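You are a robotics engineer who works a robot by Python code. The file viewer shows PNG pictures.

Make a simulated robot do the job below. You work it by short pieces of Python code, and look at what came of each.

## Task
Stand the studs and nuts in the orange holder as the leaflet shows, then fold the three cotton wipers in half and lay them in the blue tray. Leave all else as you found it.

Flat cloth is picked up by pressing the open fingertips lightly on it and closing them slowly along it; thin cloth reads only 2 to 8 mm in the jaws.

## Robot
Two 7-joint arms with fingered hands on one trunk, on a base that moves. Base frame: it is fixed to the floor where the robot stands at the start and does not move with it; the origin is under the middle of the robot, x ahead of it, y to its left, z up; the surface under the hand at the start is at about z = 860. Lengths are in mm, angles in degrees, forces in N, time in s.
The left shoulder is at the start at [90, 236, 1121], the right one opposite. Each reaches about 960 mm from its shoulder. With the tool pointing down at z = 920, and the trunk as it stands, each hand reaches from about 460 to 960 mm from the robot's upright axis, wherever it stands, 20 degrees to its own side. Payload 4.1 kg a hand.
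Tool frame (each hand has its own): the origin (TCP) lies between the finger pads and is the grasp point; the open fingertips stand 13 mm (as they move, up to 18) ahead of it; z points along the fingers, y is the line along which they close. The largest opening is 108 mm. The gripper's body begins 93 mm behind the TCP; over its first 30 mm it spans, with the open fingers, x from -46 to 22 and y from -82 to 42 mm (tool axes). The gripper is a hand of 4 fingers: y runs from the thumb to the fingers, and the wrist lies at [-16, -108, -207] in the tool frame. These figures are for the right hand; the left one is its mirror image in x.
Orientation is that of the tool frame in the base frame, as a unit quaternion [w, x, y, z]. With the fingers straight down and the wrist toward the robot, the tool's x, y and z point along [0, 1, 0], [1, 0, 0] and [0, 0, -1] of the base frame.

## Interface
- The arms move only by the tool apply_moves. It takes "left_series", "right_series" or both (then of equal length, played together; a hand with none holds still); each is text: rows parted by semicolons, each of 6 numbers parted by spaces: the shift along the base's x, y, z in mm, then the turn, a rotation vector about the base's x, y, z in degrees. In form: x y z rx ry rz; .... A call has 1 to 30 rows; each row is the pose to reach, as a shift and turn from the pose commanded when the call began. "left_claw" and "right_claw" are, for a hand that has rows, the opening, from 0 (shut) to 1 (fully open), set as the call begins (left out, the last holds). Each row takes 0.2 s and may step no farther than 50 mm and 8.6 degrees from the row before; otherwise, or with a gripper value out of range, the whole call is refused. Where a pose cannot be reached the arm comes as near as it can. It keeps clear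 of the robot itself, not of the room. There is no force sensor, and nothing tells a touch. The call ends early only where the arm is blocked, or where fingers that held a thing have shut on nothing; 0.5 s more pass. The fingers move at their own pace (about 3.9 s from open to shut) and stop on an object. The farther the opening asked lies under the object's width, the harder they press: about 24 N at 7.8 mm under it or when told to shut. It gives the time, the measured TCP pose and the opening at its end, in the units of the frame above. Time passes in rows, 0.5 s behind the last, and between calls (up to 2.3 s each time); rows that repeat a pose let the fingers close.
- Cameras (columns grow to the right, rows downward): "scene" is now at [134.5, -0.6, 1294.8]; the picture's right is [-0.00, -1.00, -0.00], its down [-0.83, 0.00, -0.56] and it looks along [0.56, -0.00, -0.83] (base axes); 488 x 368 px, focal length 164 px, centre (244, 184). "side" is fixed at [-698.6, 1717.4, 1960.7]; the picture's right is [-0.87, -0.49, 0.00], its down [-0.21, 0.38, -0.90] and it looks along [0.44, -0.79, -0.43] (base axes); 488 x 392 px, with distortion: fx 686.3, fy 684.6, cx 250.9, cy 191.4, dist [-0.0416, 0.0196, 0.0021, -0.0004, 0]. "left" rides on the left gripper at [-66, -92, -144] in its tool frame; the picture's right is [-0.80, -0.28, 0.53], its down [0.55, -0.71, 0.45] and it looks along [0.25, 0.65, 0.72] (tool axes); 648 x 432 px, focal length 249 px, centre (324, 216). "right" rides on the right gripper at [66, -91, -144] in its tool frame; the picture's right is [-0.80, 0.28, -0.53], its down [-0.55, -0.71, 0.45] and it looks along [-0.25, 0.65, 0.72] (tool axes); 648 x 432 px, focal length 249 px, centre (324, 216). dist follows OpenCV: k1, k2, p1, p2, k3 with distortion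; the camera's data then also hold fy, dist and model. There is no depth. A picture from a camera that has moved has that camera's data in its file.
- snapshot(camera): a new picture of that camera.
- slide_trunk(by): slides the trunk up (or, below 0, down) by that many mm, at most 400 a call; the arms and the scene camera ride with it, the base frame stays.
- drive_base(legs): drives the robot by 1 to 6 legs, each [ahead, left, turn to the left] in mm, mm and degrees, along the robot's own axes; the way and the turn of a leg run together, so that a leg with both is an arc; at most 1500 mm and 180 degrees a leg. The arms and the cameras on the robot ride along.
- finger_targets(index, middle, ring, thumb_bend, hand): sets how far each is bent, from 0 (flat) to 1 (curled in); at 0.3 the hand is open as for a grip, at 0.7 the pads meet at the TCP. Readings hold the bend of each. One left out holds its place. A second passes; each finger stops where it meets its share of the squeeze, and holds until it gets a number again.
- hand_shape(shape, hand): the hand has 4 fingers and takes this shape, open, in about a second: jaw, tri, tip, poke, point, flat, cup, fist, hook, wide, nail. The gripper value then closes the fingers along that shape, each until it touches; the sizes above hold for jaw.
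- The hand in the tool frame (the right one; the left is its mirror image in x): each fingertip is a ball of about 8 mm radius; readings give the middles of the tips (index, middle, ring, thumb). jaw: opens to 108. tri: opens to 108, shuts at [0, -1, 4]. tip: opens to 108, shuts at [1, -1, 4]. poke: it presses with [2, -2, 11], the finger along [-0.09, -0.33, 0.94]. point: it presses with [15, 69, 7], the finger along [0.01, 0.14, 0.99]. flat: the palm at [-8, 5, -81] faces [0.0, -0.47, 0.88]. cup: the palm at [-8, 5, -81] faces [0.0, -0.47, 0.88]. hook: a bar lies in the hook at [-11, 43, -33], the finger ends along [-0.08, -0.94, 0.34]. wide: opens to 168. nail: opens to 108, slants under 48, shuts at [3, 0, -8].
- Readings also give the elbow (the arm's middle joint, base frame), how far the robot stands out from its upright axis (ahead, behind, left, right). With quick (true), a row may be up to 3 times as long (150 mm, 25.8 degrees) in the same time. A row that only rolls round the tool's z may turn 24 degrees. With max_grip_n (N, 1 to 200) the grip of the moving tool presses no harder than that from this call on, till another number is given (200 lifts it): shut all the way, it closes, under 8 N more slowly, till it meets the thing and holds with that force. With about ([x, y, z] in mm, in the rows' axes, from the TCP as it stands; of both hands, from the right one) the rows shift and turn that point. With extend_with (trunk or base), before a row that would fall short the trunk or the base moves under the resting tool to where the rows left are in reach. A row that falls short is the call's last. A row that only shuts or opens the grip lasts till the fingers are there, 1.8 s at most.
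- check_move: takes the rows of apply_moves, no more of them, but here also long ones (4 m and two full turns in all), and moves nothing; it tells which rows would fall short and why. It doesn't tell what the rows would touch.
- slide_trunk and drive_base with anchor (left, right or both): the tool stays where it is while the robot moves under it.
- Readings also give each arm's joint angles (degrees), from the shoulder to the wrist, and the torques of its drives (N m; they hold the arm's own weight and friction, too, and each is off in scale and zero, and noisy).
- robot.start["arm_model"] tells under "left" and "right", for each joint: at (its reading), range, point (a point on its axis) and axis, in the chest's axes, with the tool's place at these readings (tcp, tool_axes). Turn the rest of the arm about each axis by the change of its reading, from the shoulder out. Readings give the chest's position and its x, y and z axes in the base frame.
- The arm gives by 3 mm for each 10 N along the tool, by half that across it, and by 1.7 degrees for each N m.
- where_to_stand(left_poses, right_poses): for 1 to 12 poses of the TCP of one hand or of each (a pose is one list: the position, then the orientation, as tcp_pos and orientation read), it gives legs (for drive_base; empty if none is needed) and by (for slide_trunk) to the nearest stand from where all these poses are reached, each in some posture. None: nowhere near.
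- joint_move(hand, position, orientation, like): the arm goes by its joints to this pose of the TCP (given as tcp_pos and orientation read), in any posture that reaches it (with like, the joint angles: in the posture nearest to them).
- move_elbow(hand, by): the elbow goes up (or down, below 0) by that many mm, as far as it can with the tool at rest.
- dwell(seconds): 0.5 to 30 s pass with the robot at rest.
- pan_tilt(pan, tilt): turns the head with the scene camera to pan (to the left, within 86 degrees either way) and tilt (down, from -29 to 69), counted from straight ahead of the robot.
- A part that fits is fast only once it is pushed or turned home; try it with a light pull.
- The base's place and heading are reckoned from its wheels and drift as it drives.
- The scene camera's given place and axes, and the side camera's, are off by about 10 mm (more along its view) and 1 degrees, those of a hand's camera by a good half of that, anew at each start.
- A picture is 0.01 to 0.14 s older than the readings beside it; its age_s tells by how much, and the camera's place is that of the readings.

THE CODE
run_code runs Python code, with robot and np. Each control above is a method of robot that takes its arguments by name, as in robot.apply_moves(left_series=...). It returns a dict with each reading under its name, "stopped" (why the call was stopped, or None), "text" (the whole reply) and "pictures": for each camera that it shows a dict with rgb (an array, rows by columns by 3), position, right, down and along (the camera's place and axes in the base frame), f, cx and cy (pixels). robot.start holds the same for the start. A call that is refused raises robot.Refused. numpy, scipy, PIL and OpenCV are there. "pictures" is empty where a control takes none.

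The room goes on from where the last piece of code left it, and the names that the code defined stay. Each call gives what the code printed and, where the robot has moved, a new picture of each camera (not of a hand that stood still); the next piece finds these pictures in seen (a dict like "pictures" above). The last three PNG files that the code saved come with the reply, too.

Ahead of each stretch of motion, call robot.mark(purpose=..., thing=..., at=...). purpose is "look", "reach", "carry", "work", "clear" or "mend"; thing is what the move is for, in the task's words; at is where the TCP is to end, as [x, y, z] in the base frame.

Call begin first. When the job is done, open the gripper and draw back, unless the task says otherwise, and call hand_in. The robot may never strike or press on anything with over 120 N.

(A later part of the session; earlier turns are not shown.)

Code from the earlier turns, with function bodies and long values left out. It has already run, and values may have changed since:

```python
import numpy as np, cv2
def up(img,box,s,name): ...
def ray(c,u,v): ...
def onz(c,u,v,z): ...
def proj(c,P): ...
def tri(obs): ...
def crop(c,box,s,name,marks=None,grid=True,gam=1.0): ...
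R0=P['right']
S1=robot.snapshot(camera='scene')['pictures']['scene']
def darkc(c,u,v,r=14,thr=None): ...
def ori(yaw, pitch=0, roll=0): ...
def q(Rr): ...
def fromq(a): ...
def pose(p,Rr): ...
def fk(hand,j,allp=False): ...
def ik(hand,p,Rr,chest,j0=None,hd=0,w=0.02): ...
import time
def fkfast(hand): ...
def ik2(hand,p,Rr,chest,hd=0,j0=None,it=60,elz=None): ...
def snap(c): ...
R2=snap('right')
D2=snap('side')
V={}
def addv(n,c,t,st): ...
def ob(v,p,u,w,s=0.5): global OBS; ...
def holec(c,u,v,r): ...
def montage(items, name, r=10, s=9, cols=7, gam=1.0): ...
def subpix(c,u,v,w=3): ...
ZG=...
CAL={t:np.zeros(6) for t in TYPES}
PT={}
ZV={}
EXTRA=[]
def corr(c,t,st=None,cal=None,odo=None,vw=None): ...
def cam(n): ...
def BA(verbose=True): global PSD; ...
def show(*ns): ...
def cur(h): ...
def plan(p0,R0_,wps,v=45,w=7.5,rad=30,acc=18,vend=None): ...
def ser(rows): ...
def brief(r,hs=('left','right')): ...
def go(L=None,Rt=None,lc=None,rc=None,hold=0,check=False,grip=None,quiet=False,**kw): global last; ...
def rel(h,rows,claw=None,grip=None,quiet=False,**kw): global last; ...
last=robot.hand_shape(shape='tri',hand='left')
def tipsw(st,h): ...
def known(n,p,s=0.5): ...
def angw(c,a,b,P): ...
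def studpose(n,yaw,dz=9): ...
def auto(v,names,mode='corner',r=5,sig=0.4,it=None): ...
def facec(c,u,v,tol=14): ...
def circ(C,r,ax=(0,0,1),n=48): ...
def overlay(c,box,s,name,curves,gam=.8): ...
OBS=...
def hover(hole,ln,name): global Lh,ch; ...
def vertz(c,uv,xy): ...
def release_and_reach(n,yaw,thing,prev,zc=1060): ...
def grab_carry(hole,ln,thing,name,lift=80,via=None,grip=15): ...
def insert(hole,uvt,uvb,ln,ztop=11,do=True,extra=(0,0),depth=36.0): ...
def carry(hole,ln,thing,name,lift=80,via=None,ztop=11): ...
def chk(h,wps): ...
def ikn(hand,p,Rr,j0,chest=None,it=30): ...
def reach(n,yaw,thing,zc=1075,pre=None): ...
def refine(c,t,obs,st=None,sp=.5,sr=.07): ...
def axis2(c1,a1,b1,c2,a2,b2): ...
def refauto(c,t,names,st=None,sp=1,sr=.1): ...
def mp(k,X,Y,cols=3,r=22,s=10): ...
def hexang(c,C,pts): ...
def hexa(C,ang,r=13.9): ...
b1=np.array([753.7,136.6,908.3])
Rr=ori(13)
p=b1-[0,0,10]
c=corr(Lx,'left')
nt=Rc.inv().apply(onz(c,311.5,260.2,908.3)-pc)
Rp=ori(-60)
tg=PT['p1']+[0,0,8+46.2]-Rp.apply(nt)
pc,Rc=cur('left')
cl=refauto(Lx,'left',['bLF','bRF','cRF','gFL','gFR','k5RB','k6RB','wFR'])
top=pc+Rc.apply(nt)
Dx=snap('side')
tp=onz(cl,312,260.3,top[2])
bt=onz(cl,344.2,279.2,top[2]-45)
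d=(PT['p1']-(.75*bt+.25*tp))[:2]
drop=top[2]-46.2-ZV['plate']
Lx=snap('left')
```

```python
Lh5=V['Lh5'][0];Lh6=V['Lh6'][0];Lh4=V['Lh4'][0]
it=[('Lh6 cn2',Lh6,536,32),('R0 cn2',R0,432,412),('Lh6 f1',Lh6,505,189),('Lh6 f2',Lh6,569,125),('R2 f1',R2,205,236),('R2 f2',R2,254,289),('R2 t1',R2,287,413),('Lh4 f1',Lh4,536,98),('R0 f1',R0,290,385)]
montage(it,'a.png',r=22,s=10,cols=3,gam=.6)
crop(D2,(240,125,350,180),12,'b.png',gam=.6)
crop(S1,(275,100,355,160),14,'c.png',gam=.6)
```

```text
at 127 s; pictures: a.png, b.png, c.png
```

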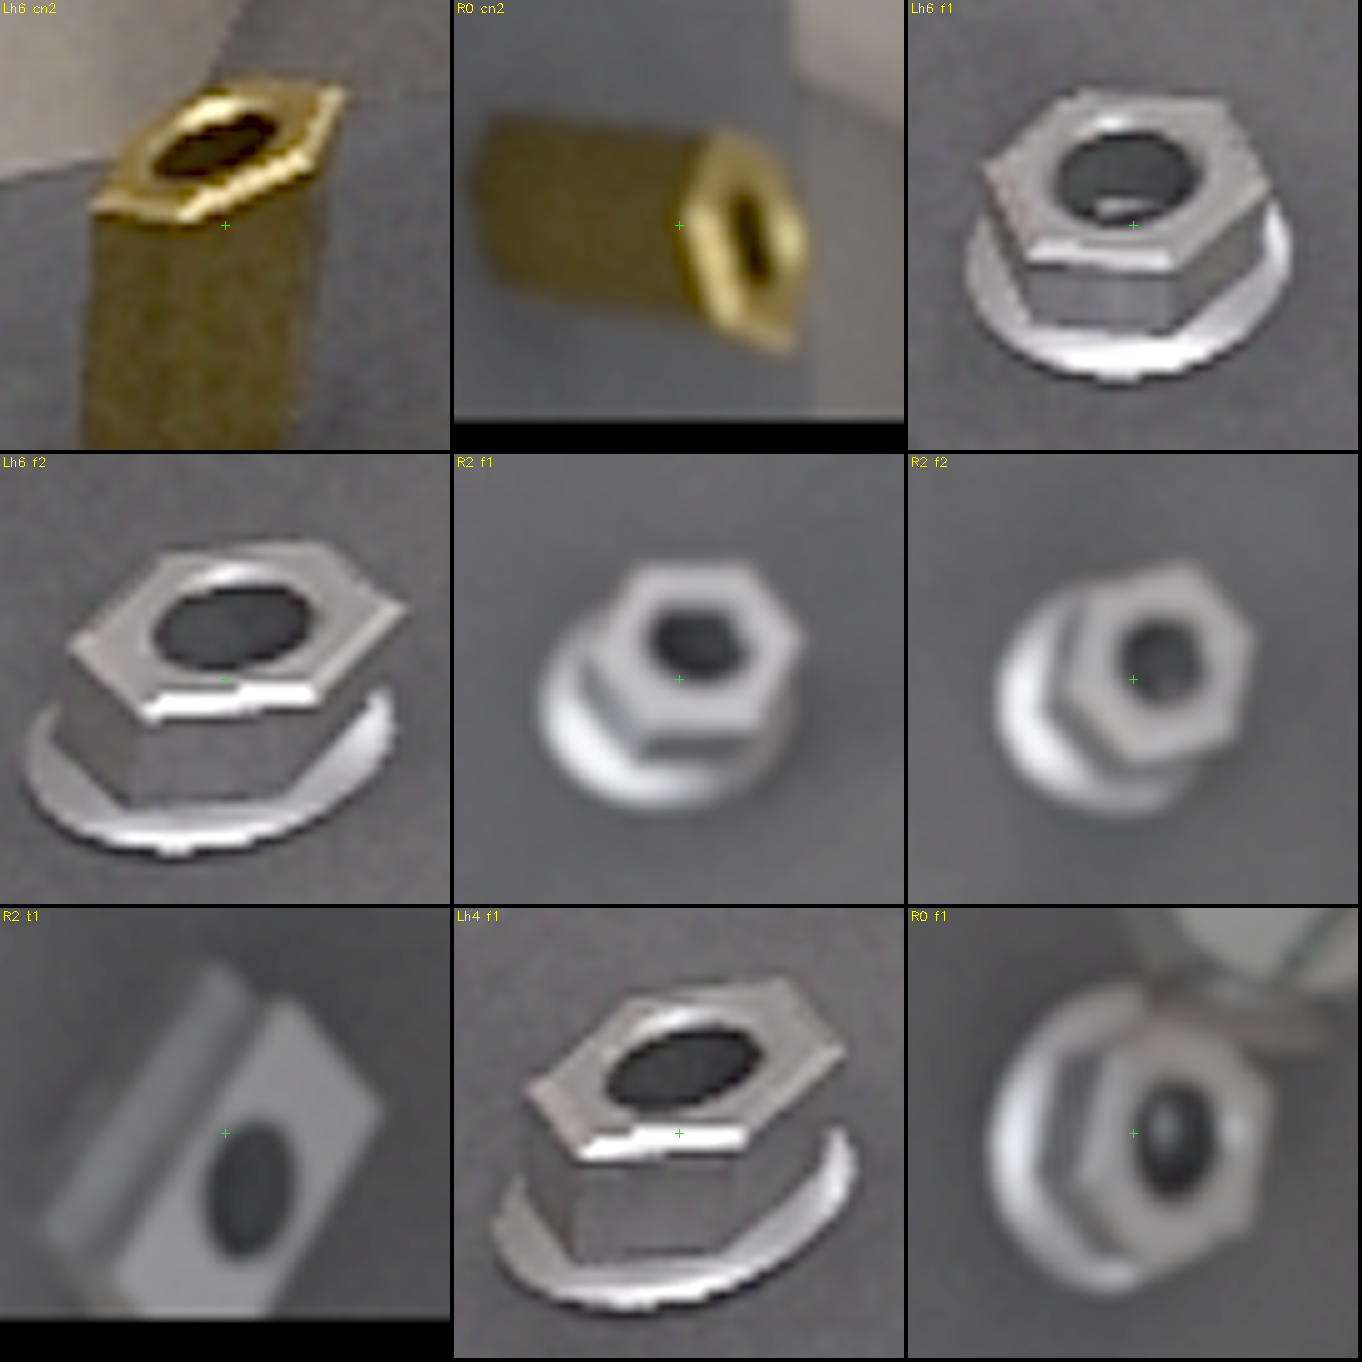

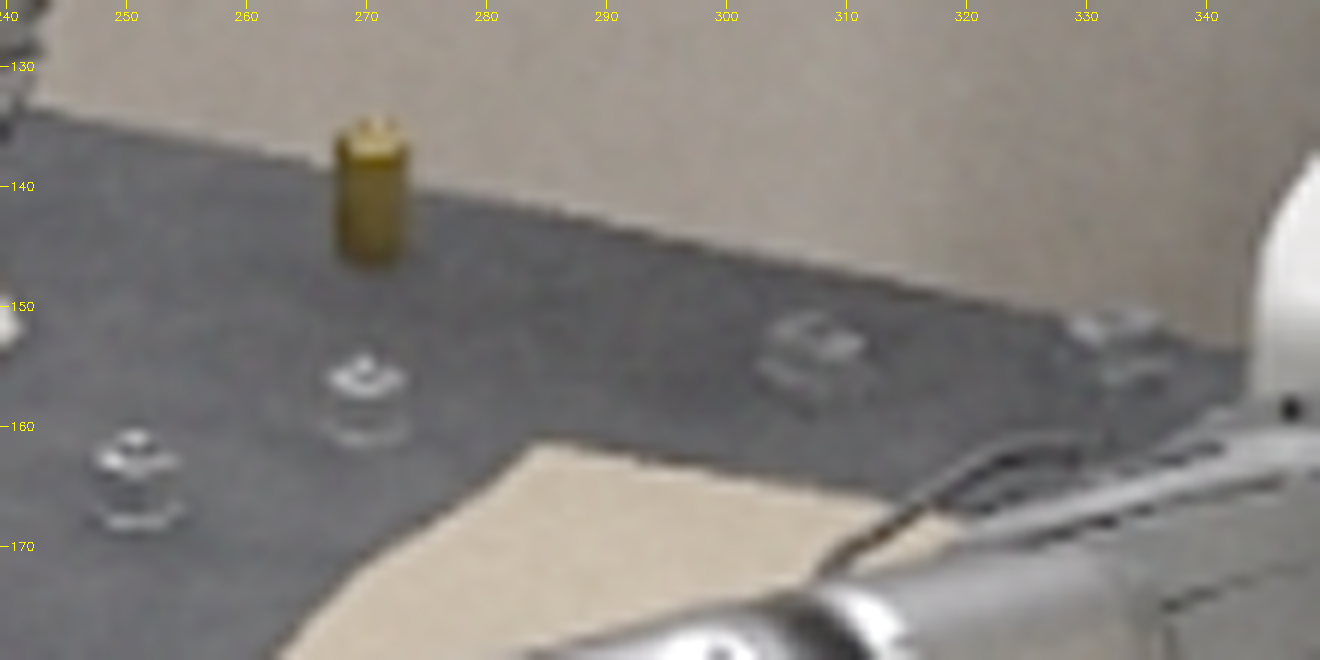

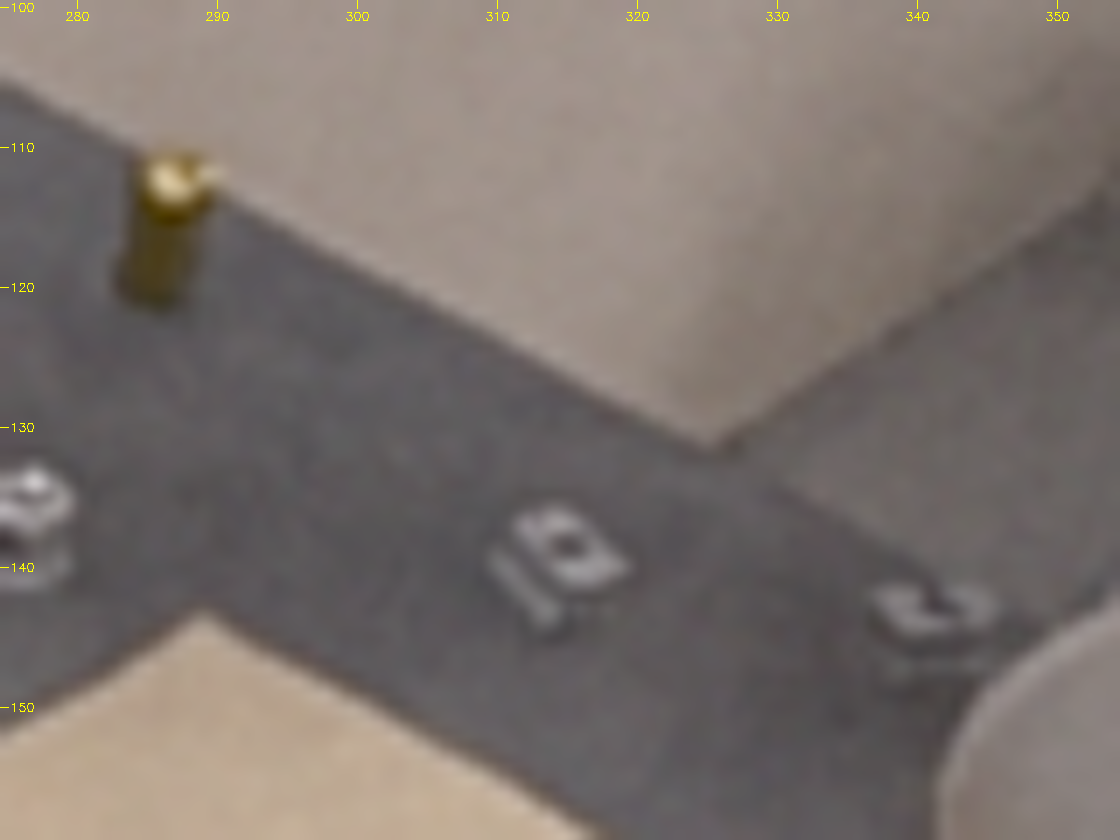

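```python
addv('D2',D2,'side',1)
OBS=[o for o in OBS if not (o[0] in('Lh5','Lh6','Lh4','Lh3','Lh2') and o[1] in('cRB','k5RB','tLF'))]
ob('Lh6','cn2',*mp(0,216,146));ob('R0','cn2',*mp(1,750,238));ob('D0','cn2',270.4,136,.6);ob('S1','cn2',287,112.7,.6)
ob('Lh6','f1',*mp(2,1127,175));ob('R2','f1',*mp(4,698,646));ob('Lh4','f1',*mp(7,685,1066));ob('R0','f1',*mp(8,1178,1140))
ob('Lh6','f2',*mp(3,235,626));ob('R2','f2',*mp(5,1162,663))
ob('R2','t1',*mp(6,251,1191));ob('S1','t1',315,138.3,.4);ob('D2','t1',307.4,152.5,.6)
ob('S1','t2',341.4,142.5,.5);ob('D2','t2',332.4,151.5,.6)
auto('Lh6',['yFL','yFR','gFR','lfBR']);auto('Lh5',['yFL','yFR','gFR','lfBR'])
ob('D2','yFR',*subpix(D2,284,161.3));ob('D2','lfBR',241.3,152)
ZG['T']=['t1','t2'];ZG['F']=['f1','f2']
t0=time.time();BA();print(time.time()-t0);show('cn2','f1','f2','t1','t2','p2','p3','p4','k5LB','k5RB','k5LF','k5RF','k6LB','k6RB','k6LF','k6RF','cLF','cRF')
hexang(cam('Lh6'),PT['cn2'],[mp(0,*p) for p in [(90,208),(180,222),(312,168),(346,92)]])
hexang(cam('Lh6'),PT['f1'],[mp(2,*p) for p in [(983,172),(1028,262),(1172,268),(1272,182),(1225,102),(1080,92)]])
hexang(cam('Lh6'),PT['f2'],[mp(3,*p) for p in [(70,645),(145,720),(320,700),(407,606),(325,543),(160,555)]])
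c=cam('R2');T=[onz(c,*mp(6,*p),PT['t1'][2]) for p in [(285,995),(385,1105),(110,1280)]];print(T,np.linalg.norm(T[0]-T[1]),np.linalg.norm(T[0]-T[2]),np.degrees(np.arctan2(*(T[0]-T[2])[1::-1])))
c=cam('S1');T=[onz(c,*p,PT['t2'][2]) for p in [(336.7,141.3),(339,145),(346,143.5)]];print(T,np.degrees(np.arctan2(*(T[2]-T[1])[1::-1])))
```

```text
cost 96.5109004910252 508
scene [ -1.61 -15.07   0.61  -0.13  -0.76  -0.49] +- [0.93 1.2  0.79 0.1  0.08 0.07]
left [ 2.6  -0.73  7.1  -0.37  0.08 -0.31] +- [0.48 0.44 0.71 0.06 0.07 0.06]
right [0.18 6.44 3.15 0.22 0.43 0.5 ] +- [1.23 1.38 1.1  0.19 0.18 0.11]
side [ -3.66   1.34 -10.69  -0.04  -0.3   -0.02] +- [4.08 3.99 5.47 0.1  0.1  0.18]
{0: array([2.14, 1.24, 0.02])} {'top': np.float64(903.1), 'cloth': np.float64(862.8), 'plate': np.float64(866.0), 'peg': np.float64(884.7), 'pk': np.float64(874.7), 'blk': np.float64(897.3), 'fl': np.float64(-19991.2), 'S': np.float64(941.9), 'M': np.float64(975.2), 'L': np.float64(1016.1), 'T': np.float64(885.7), 'F': np.float64(883.7)}
D0 rms 0.38 [ 0.01  0.05 -0.01  0.01 -0.   -0.  ] [('MFL', array([-0.6, -2.1]))]
D2 rms 0.18 [-0.01 -0.    0.01 -0.01  0.   -0.  ] []
D3 rms 0.27 [-0.01 -0.02  0.01  0.    0.    0.01] []
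L0 rms 0.13 [ 0.14  0.09  0.01  0.01 -0.02  0.01] []
L2 rms 0.19 [ 0.02  0.25  0.12  0.03 -0.01  0.01] []
L3 rms 0.28 [-0.02  0.21 -0.23 -0.    0.05 -0.03] []
L4 rms 0.3 [-0.3  -0.04 -0.06  0.01  0.01 -0.06] []
L6 rms 0.11 [-0.26 -0.12  0.08 -0.01  0.04  0.01] []
L8 rms 0.15 [ 0.2   0.06 -0.01  0.03 -0.05  0.04] []
Lh2 rms 0.15 [-0.18 -0.18 -0.14  0.01  0.01 -0.03] []
Lh3 rms 0.13 [-0.21 -0.04  0.04 -0.01  0.02 -0.  ] []
Lh4 rms 0.07 [ 0.22  0.21  0.04  0.02 -0.02  0.02] []
Lh5 rms 1.16 [ 0.16  0.1  -0.08  0.03 -0.01  0.02] [('cRF', array([-2. , -3.4]))]
Lh6 rms 0.83 [ 0.24 -0.08  0.16  0.   -0.01  0.02] [('cRF', array([-2.4, -2.5]))]
R0 rms 0.19 [ 0.09  0.01  0.09 -0.01 -0.02 -0.  ] []
R2 rms 0.29 [-0.11 -0.06 -0.14  0.01  0.01 -0.01] []
S0 rms 0.37 [-0.14 -0.04  0.21  0.02  0.02 -0.01] []
S1 rms 0.21 [-0.07 -0.05 -0.06 -0.03  0.01 -0.01] []
S2 rms 0.22 [ 0.11  0.05 -0.02  0.   -0.01  0.02] []
S3 rms 0.15 [ 0.02  0.16 -0.07  0.01  0.01  0.  ] []
3.013153076171875
cn2 [ 576.6 -684.2  907.6] +- [1.6 5.  3.5]
f1 [ 536.1 -443.6  883.7] +- [0.7 0.8 1.1]
f2 [ 502.5 -540.6  883.6] +- [0.8 1.  1.1]
t1 [ 383.2 -645.6  885.7] +- [1.  1.9 2.5]
t2 [ 299.7 -705.2  885.7] +- [2.3 4.8 2.6]
p2 [519.5 -53.8 884.7] +- [0.6 0.5 1. ]
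p3 [ 519.8 -103.8  884.7] +- [0.6 0.6 1. ]
p4 [ 520.2 -154.1  884.7] +- [0.5 0.5 1. ]
k5LB [ 537.2 -189.2  874.7] +- [0.6 0.5 0.9]
k5RB [ 537.3 -218.5  874.7] +- [0.6 0.5 0.9]
k5LF [ 503.8 -189.5  874.7] +- [0.6 0.7 0.9]
k5RF [ 504.  -219.   874.7] +- [0.6 0.6 0.9]
k6LB [ 537.5 -239.4  874.7] +- [0.6 0.6 0.9]
k6RB [ 537.7 -268.9  874.7] +- [0.5 0.5 0.9]
k6LF [ 504.1 -239.7  874.7] +- [0.6 0.6 0.9]
k6RF [ 504.1 -269.6  874.7] +- [0.7 0.7 0.9]
cLF [556.8  31.6 903.1] +- [0.7 0.6 0.8]
cRF [ 558.8 -288.9  903.1] +- [0.6 0.6 0.8]
r [13.7  12.2  13.53 14.37] corner ang [25.04 28.09 33.26 34.71]
r [14.5  14.36 13.05 13.56 13.67 13.81] corner ang [ 8.11  5.68  6.34 11.52  4.69  7.37]
r [14.08 13.8  13.52 14.01 13.85 14.71] corner ang [ 9.21 11.33 14.85 16.15 10.58  9.1 ]
[array([ 401.75, -642.67,  885.69]), array([ 395.56, -660.07,  885.69]), array([ 371.2 , -631.64,  885.69])] 18.468937633777895 32.48251316685451 -19.839896328506427
[array([ 316.29, -697.9 ,  885.69]), array([ 297.49, -683.98,  885.69]), array([ 284.85, -714.25,  885.69])] -112.6644126406287
at 127 s; pictures: none, as the robot has not moved
```

```python
OBS=[o for o in OBS if not (o[0] in('Lh5','Lh6') and o[1]=='cRF')]
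robot.mark(purpose='clear',thing='coupling nut',at=[480,230,1050])
rel('left',[[0,0,0]],claw=0.28,quiet=True)
p0,R0c=cur('left')
go(L=[(p0+[0,0,70],R0c),(np.array([470,240,1060]),ori(-50))],rad=30)
robot.mark(purpose='reach',thing='coupling nut',at=[577,-684,898])
last=robot.hand_shape(shape='tip',hand='right');brief(last,['right'])
PT['cn2'][2]=908.5
Rr=ori(0);p=PT['cn2']-[0,0,10]
go(Rt=[(p+[-10,15,95],Rr),(p+[0,0,45],Rr)],rc=0.42,rad=30)
R3=snap('right');addv('R3',R3,'right',1);st5=last;c=cam('R3')
overlay(c,(250,190,400,340),8,'a.png',[hexa(PT['cn2']-[0,0,1],30),circ(PT['cn2'],7),tipsw(last,'right')],gam=.6)
Lx=snap('left');crop(Lx,(300,0,560,260),4,'b.png',gam=.7)
```

```text
t 131.5 stopped None
left [470.8, 239.8, 1059.6] rot [  0.   -0.5 -49.9] w 29.1 tips [[-9.8, 22.1, 4.1], [10.0, 22.6, 3.9], [26.6, -7.8, -59.4], [1.3, -23.8, 2.7]] elbow [69.0, 383.0, 1267.0] j [105.8, 97.1, -96.2, 102.0, 128.6, -58.4, -31.1]
t 132.4 stopped None
right [465.2, -533.7, 1087.0] rot [ 0.   0.  -0.1] w 99.8 tips [[1.4, 61.5, 3.0], [-9.9, -4.4, -48.8], [-27.6, -6.5, -56.1], [-6.8, -61.5, 1.8]] elbow [135.0, -774.0, 1183.0] j [67.0, 84.3, -36.4, 104.5, -98.6, 83.5, -143.1]
t 135.3 stopped None
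right [575.9, -684.2, 944.2] rot [ 0.2  0.  -0.1] w 44.8 tips [[-0.4, 30.2, 4.7], [-9.6, -4.2, -51.1], [-27.0, -7.9, -58.5], [-3.4, -31.4, 2.5]] elbow [143.0, -775.0, 1112.0] j [51.9, 78.4, -39.4, 75.4, -98.8, 61.8, -171.7]
at 135 s; pictures: scene, right, left, side, a.png, b.png
```

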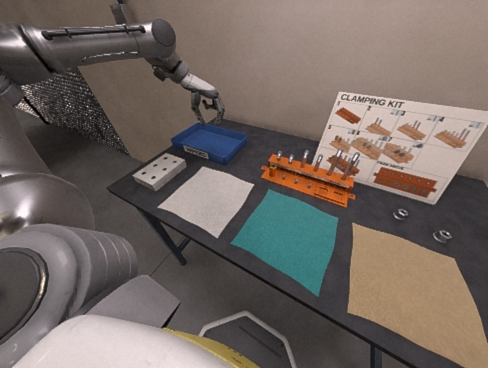

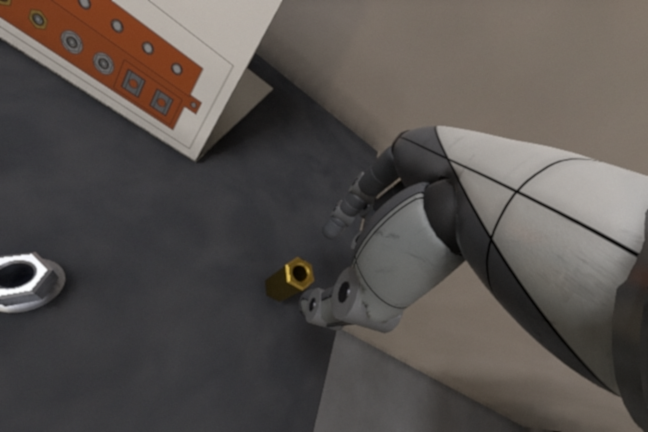

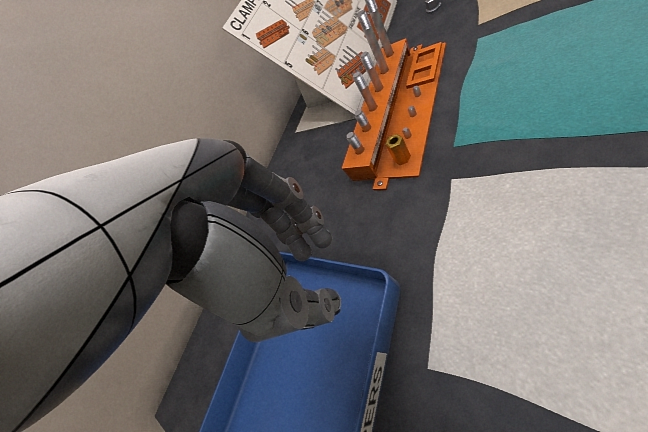

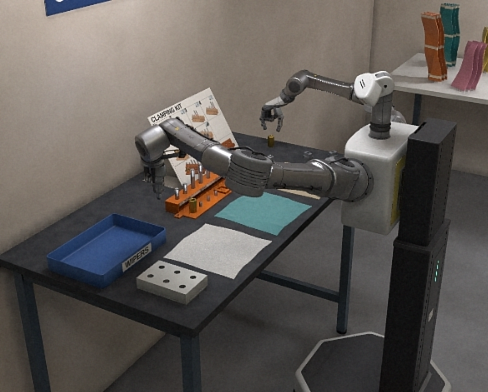

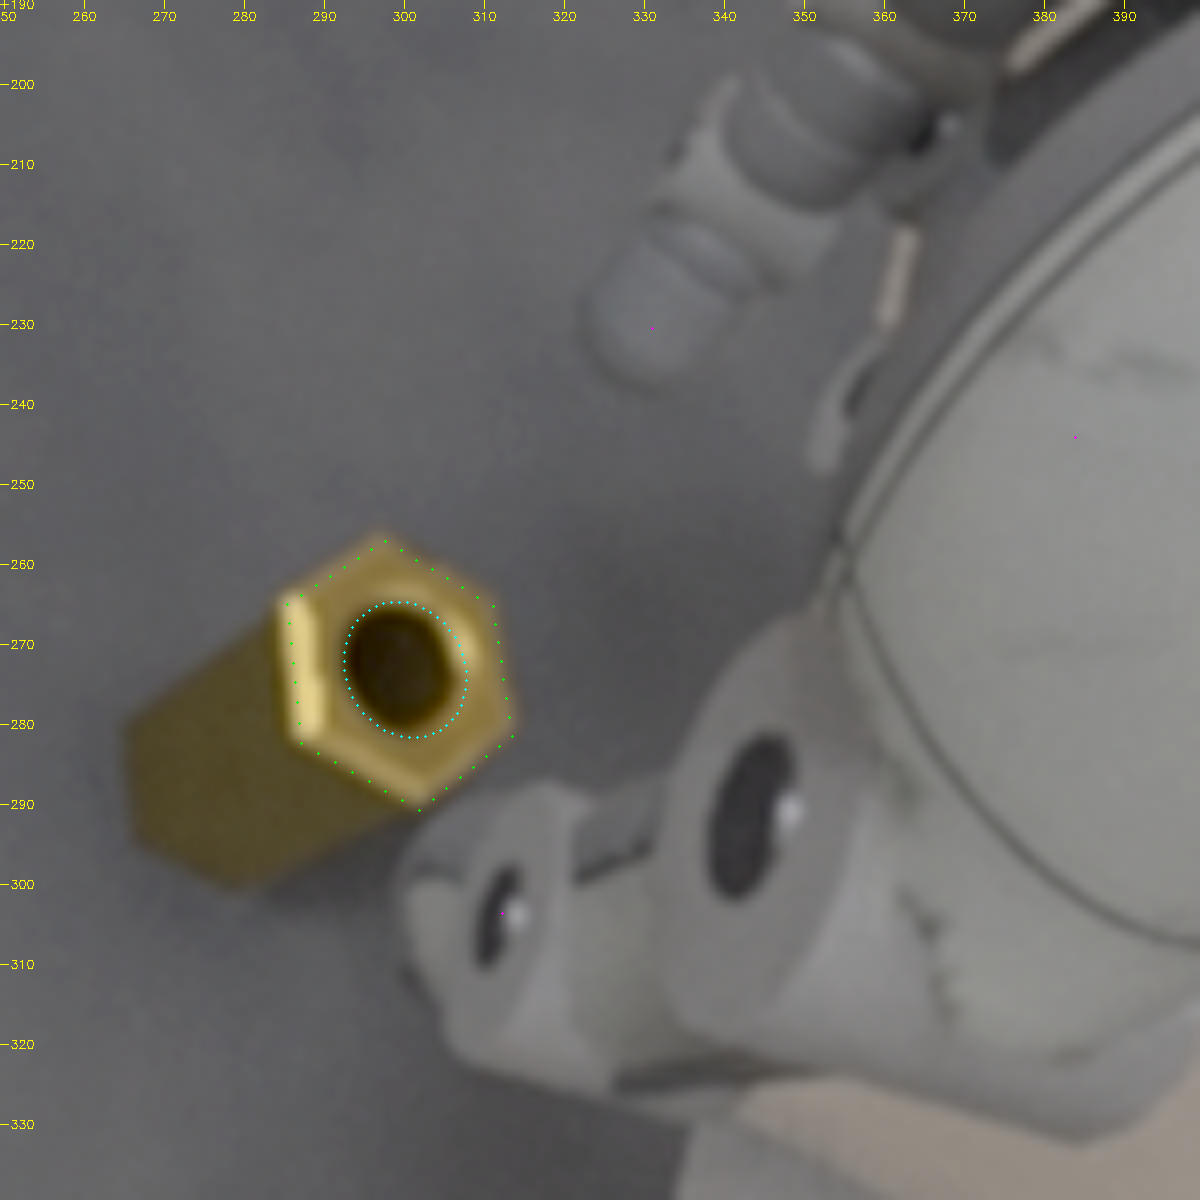

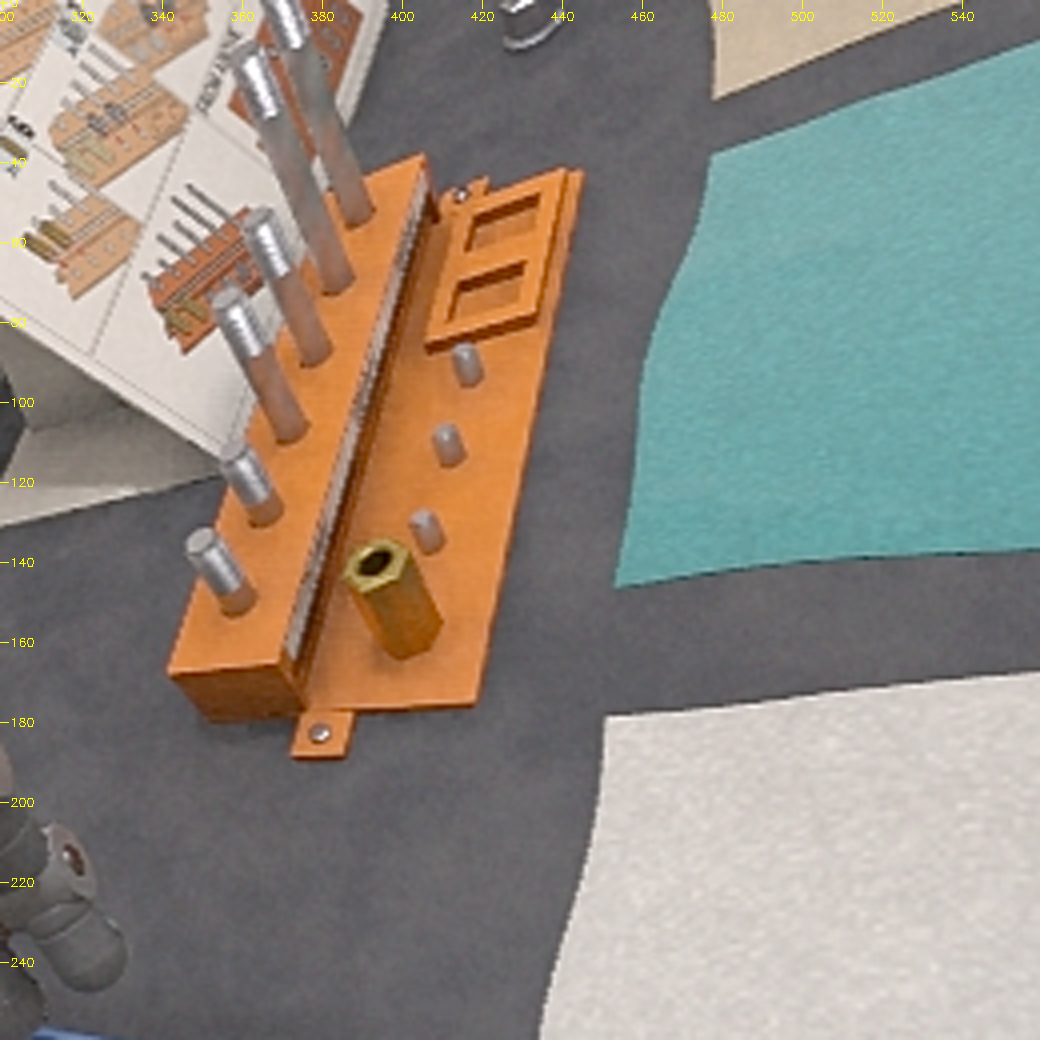

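```python
known('i5',tipsw(st5,'right')[0]);ob('R3','i5',330.7,229.3,.7)
ob('R3','cn2',299.7,272.7,.4);ob('R3','f2',15,275.5,1.5)
auto('R3',['lfBR'])
EXTRA.append(lambda X:(X('cn2')[2]-908.5)/.7)
BA(False);print(CAL['right']);show('cn2')
Rr=ori(0);p=PT['cn2']-[0,0,10]-Rr.apply([-0.5,-0.5,0])
go(Rt=[(p,Rr)],check=True)
```

```text
[0.41 6.7  2.97 0.2  0.43 0.52]
cn2 [ 576.2 -684.   908.2] +- [0.7 0.8 0.6]
3 every row is in reach
right fingertips at the last pose, as now bent (base frame): [[606.0, -684.0, 893.0], [572.0, -694.0, 949.0], [568.0, -711.0, 957.0], [545.0, -687.0, 895.0]]
at 135 s; pictures: scene, side
```

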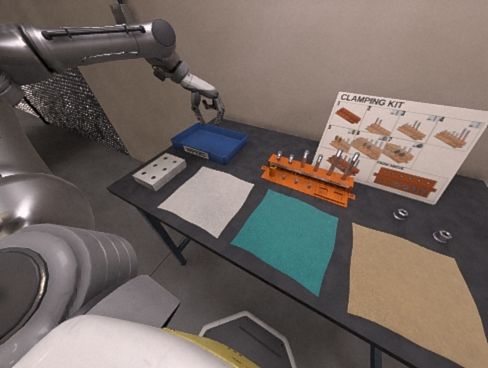

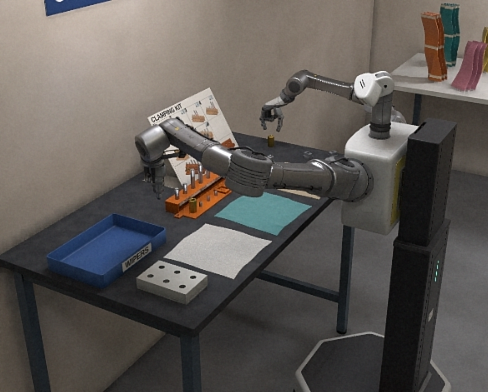

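```python
go(Rt=[(p,Rr)],vend=5,v=25)
if np.linalg.norm(cur('right')[0]-p)<2:
    rel('right',[[0,0,0]],claw=0.1,grip=15)
Rx=snap('right');c=corr(Rx,'right');pc,Rc=cur('right')
overlay(c,(265,205,375,315),10,'a.png',[hexa(PT['cn2']-[0,0,1],30),hexa(PT['cn2']-[0,0,46.5],30),circ(PT['cn2'],7)],gam=.6);print(Rc.inv().apply(PT['cn2']-pc))
```

```text
t 136.4 stopped None
right [576.6, -683.7, 897.8] rot [0.1 0.1 0. ] w 44.8 tips [[-0.4, 30.2, 4.7], [-9.6, -4.2, -51.1], [-27.0, -7.9, -58.5], [-3.4, -31.4, 2.5]] elbow [142.0, -775.0, 1093.0] j [48.3, 76.8, -40.4, 75.5, -100.2, 57.2, -171.2]
t 137.9 stopped None
right [576.6, -683.8, 898.1] rot [ 0.2  0.  -0.1] w 17.2 tips [[2.1, 14.5, 5.0], [-9.0, -4.4, -57.3], [-26.9, -8.0, -65.3], [-1.1, -18.9, 3.3]] elbow [141.0, -775.0, 1093.0] j [48.3, 76.9, -40.4, 75.5, -100.3, 57.2, -171.2]
[ -0.22  -0.36 -10.13]
at 138 s; pictures: scene, right, side, a.png
```

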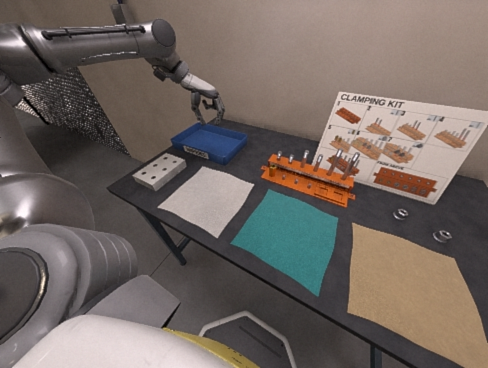

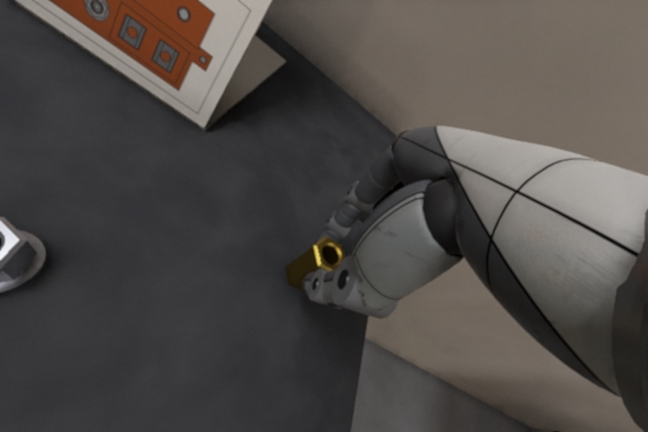

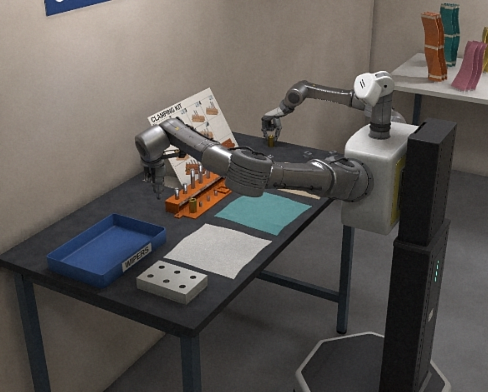

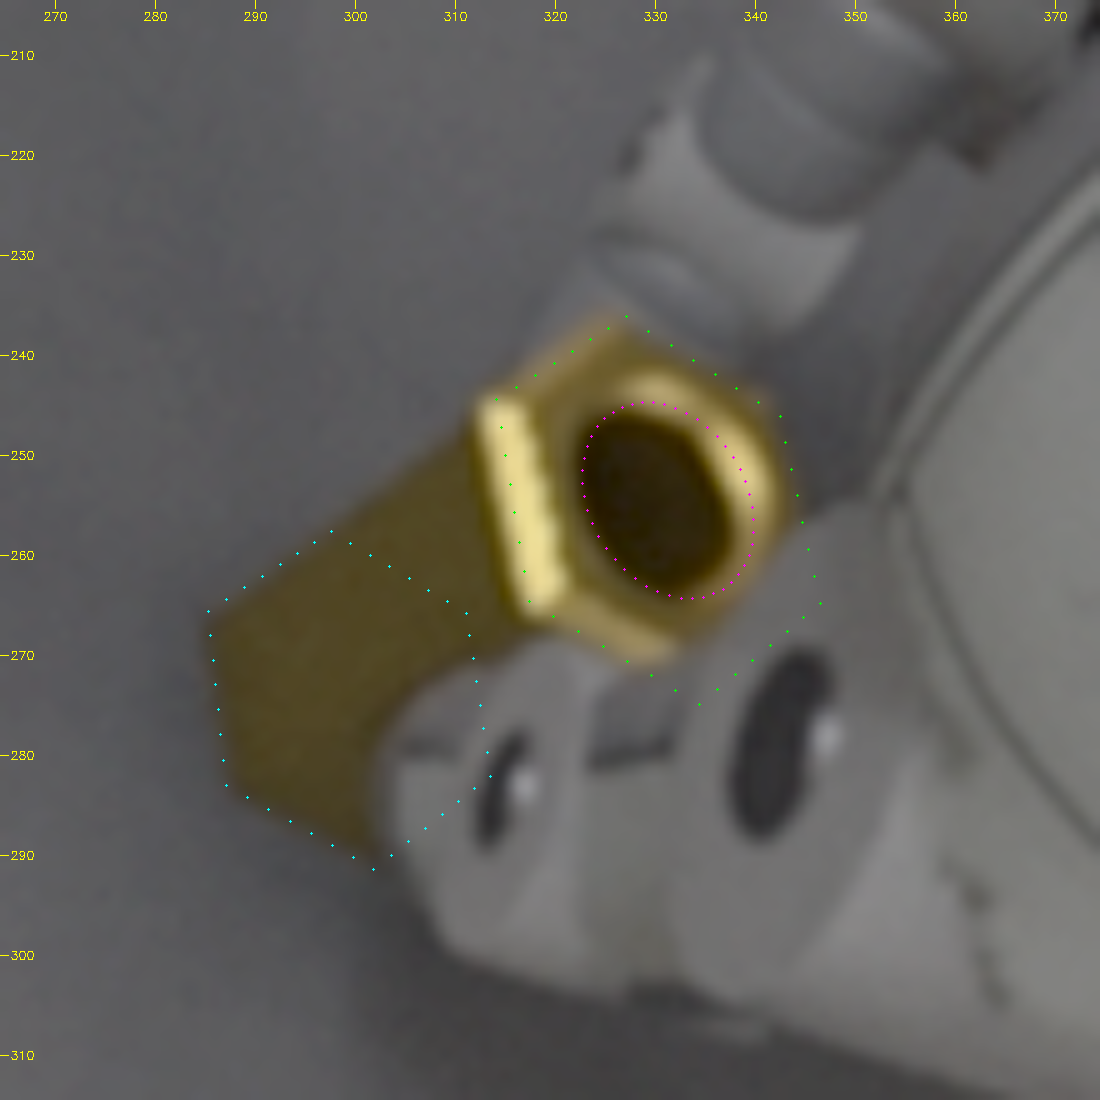

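```python
nt=Rc.inv().apply(onz(c,330.4,254.5,PT['cn2'][2])-pc);print(nt)
Rp=ori(-50);tg=PT['p2']+[0,0,7+47.5]-Rp.apply(nt)
wp=[(pc+[0,0,80],Rc),(np.array([495,-380,985]),ori(-25)),(tg+[-18,-25,50],Rp),(tg+[0,0,22],Rp),(tg,Rp)]
go(Rt=wp+[(tg-[0,0,26],Rp)],check=True)
robot.mark(purpose='carry',thing='coupling nut',at=(tg-[0,0,26]).round(0).tolist())
go(Rt=wp,rad=30,acc=14)
Rx=snap('right');pc,Rc=cur('right')
cr=refauto(Rx,'right',['bLF','cLB','tLF','tLB','lfBk'])
top=pc+Rc.apply(nt)
overlay(cr,(240,205,370,315),10,'a.png',[hexa(top-[0,0,1],-20),hexa(top-[0,0,46.5],-20),circ(PT['p2'],4.2),circ(PT['p3'],4.2),circ(PT['p2']-[0,0,18.5],6.3)],gam=.6)
Lx=snap('left');cl=refauto(Lx,'left',['bLF','cLB','tLF','tLB','lfBk','wFR','gFL'])
overlay(cl,(370,80,450,170),12,'b.png',[hexa(top-[0,0,46.5],-20),circ(PT['p2'],4.2,n=12)],gam=.7)
```

```text
[  0.49  -0.94 -10.13]
19 every row is in reach
right fingertips at the last pose, as now bent (base frame): [[531.0, -65.0, 898.0], [510.0, -57.0, 960.0], [494.0, -66.0, 968.0], [506.0, -41.0, 900.0]]
t 142.9 stopped None
right [519.2, -55.5, 929.7] rot [ -0.3   0.3 -49.8] w 17.4 tips [[0.9, 15.1, 4.1], [-9.1, -3.0, -62.8], [-27.0, -5.0, -70.9], [-1.1, -18.9, 3.3]] elbow [325.0, -292.0, 1209.0] j [107.3, 5.7, -89.3, 53.4, -100.8, 98.6, -64.4]
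[('bLF', array([-0.5, -2.9]), array([-0.2, -0.2])), ('cLB', array([-0.4, -1.8]), array([-0.2,  0.1])), ('tLF', array([ 0.4, -2.5]), array([ 0.5, -0. ])), ('tLB', array([-0.1, -2. ]), array([-0.1,  0.2])), ('lfBk', array([-0. , -1.6]), array([ 0.2, -0.2]))]
[('bLF', array([-0. ,  0.3]), array([-0.2, -0.2])), ('cLB', array([-0. ,  0.3]), array([-0.2, -0.1])), ('tLF', array([0.4, 0.5]), array([0.3, 0.1])), ('tLB', array([0.4, 0.8]), array([0.3, 0.4])), ('lfBk', array([0.1, 0.3]), array([-0., -0.])), ('wFR', array([0.1, 0.3]), array([-0. , -0.2])), ('gFL', array([0.1, 0.7]), array([-0. ,  0.2]))]
at 143 s; pictures: scene, right, side, a.png, b.png
```

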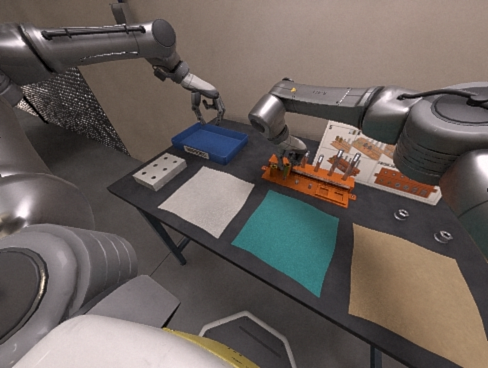

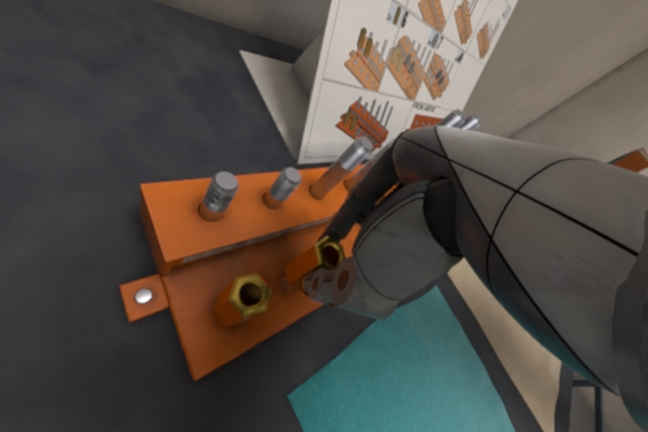

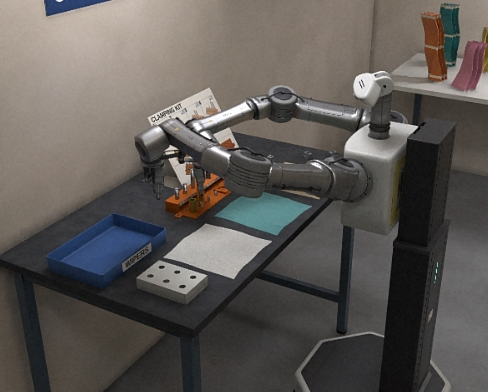

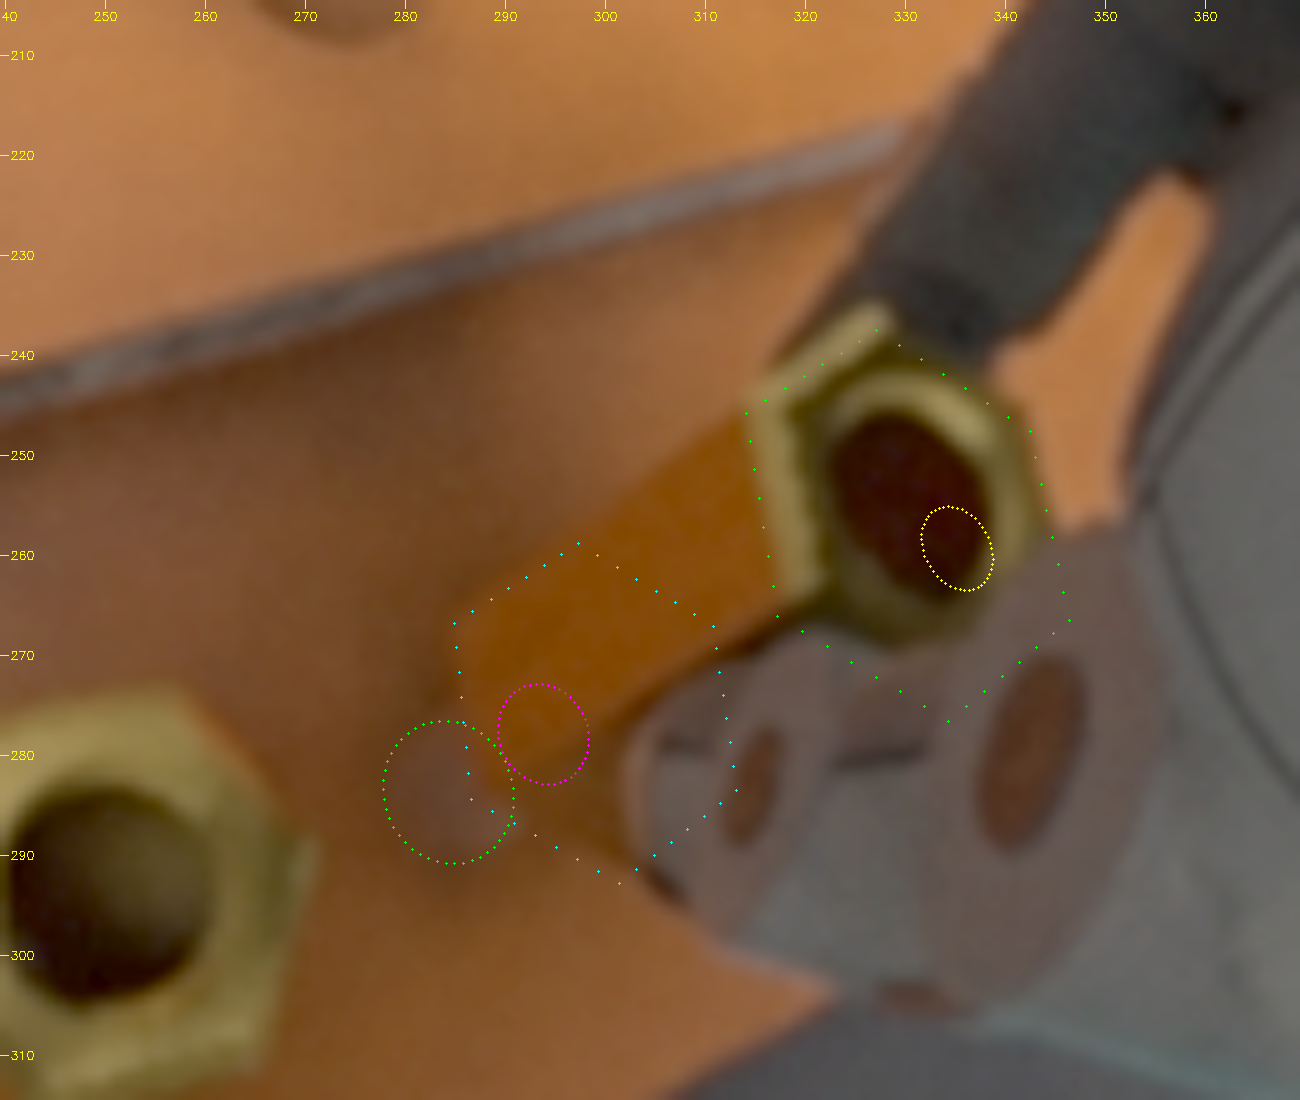

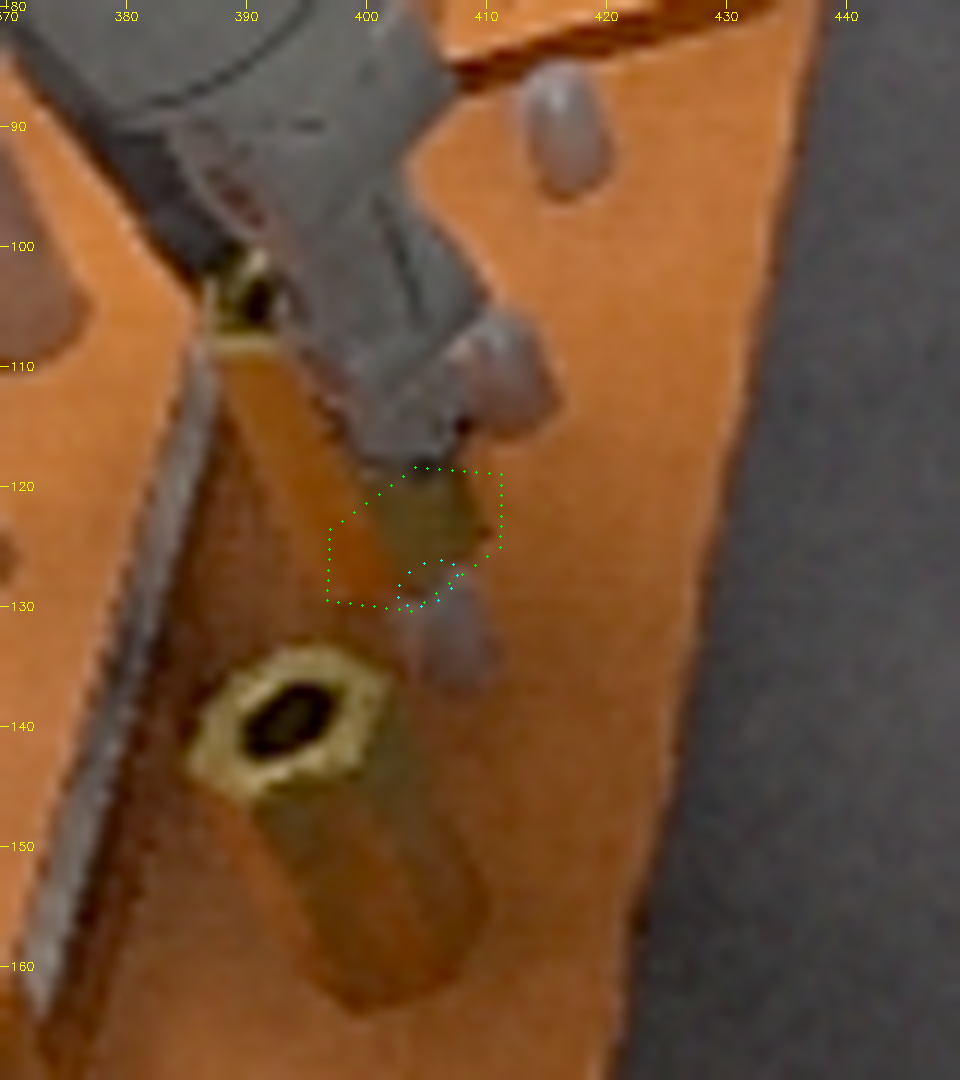

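```python
addv('R5',Rx,'right',1);auto('R5',['bLF','cLB','tLF','tLB','lfBk','gFL'])
uv=proj(cr,top-[0,0,46.5])[0];print(uv)
bt=onz(cr,uv[0]+.1,uv[1]-1.2,top[2]-46.5);print(bt,PT['p2'])
d=(PT['p2']-bt)[:2];drop=top[2]-47.5-ZV['plate'];print(d,drop)
rel('right',[[d[0]*.8,d[1]*.8,-2.5],[*d,-6],[*d,-10],[*d,-15],[*d,-20],[*d,-23.5],[*d,-drop]])
print(last['right_joint torques'])
Lx=snap('left');crop(Lx,(370,80,450,170),10,'b.png',gam=.7)
Rx=snap('right');crop(Rx,(200,190,380,330),6,'a.png',gam=.6)
```

```text
[299.27 275.29]
[519.87 -54.99 893.33] [519.48 -53.96 884.89]
[-0.39  1.03] 26.134224001585608
t 144.8 stopped None
right [519.2, -54.2, 903.5] rot [ -0.3   0.3 -49.8] w 17.4 tips [[0.9, 15.1, 4.1], [-9.1, -3.0, -62.8], [-27.0, -5.0, -70.9], [-1.1, -18.9, 3.3]] elbow [326.0, -288.0, 1194.0] j [105.4, 4.4, -90.4, 52.9, -101.7, 97.1, -63.3]
[23.21, 10.92, 6.27, -2.36, 0.09, 0.19, 0.1]
at 145 s; pictures: scene, right, side, b.png, a.png
```

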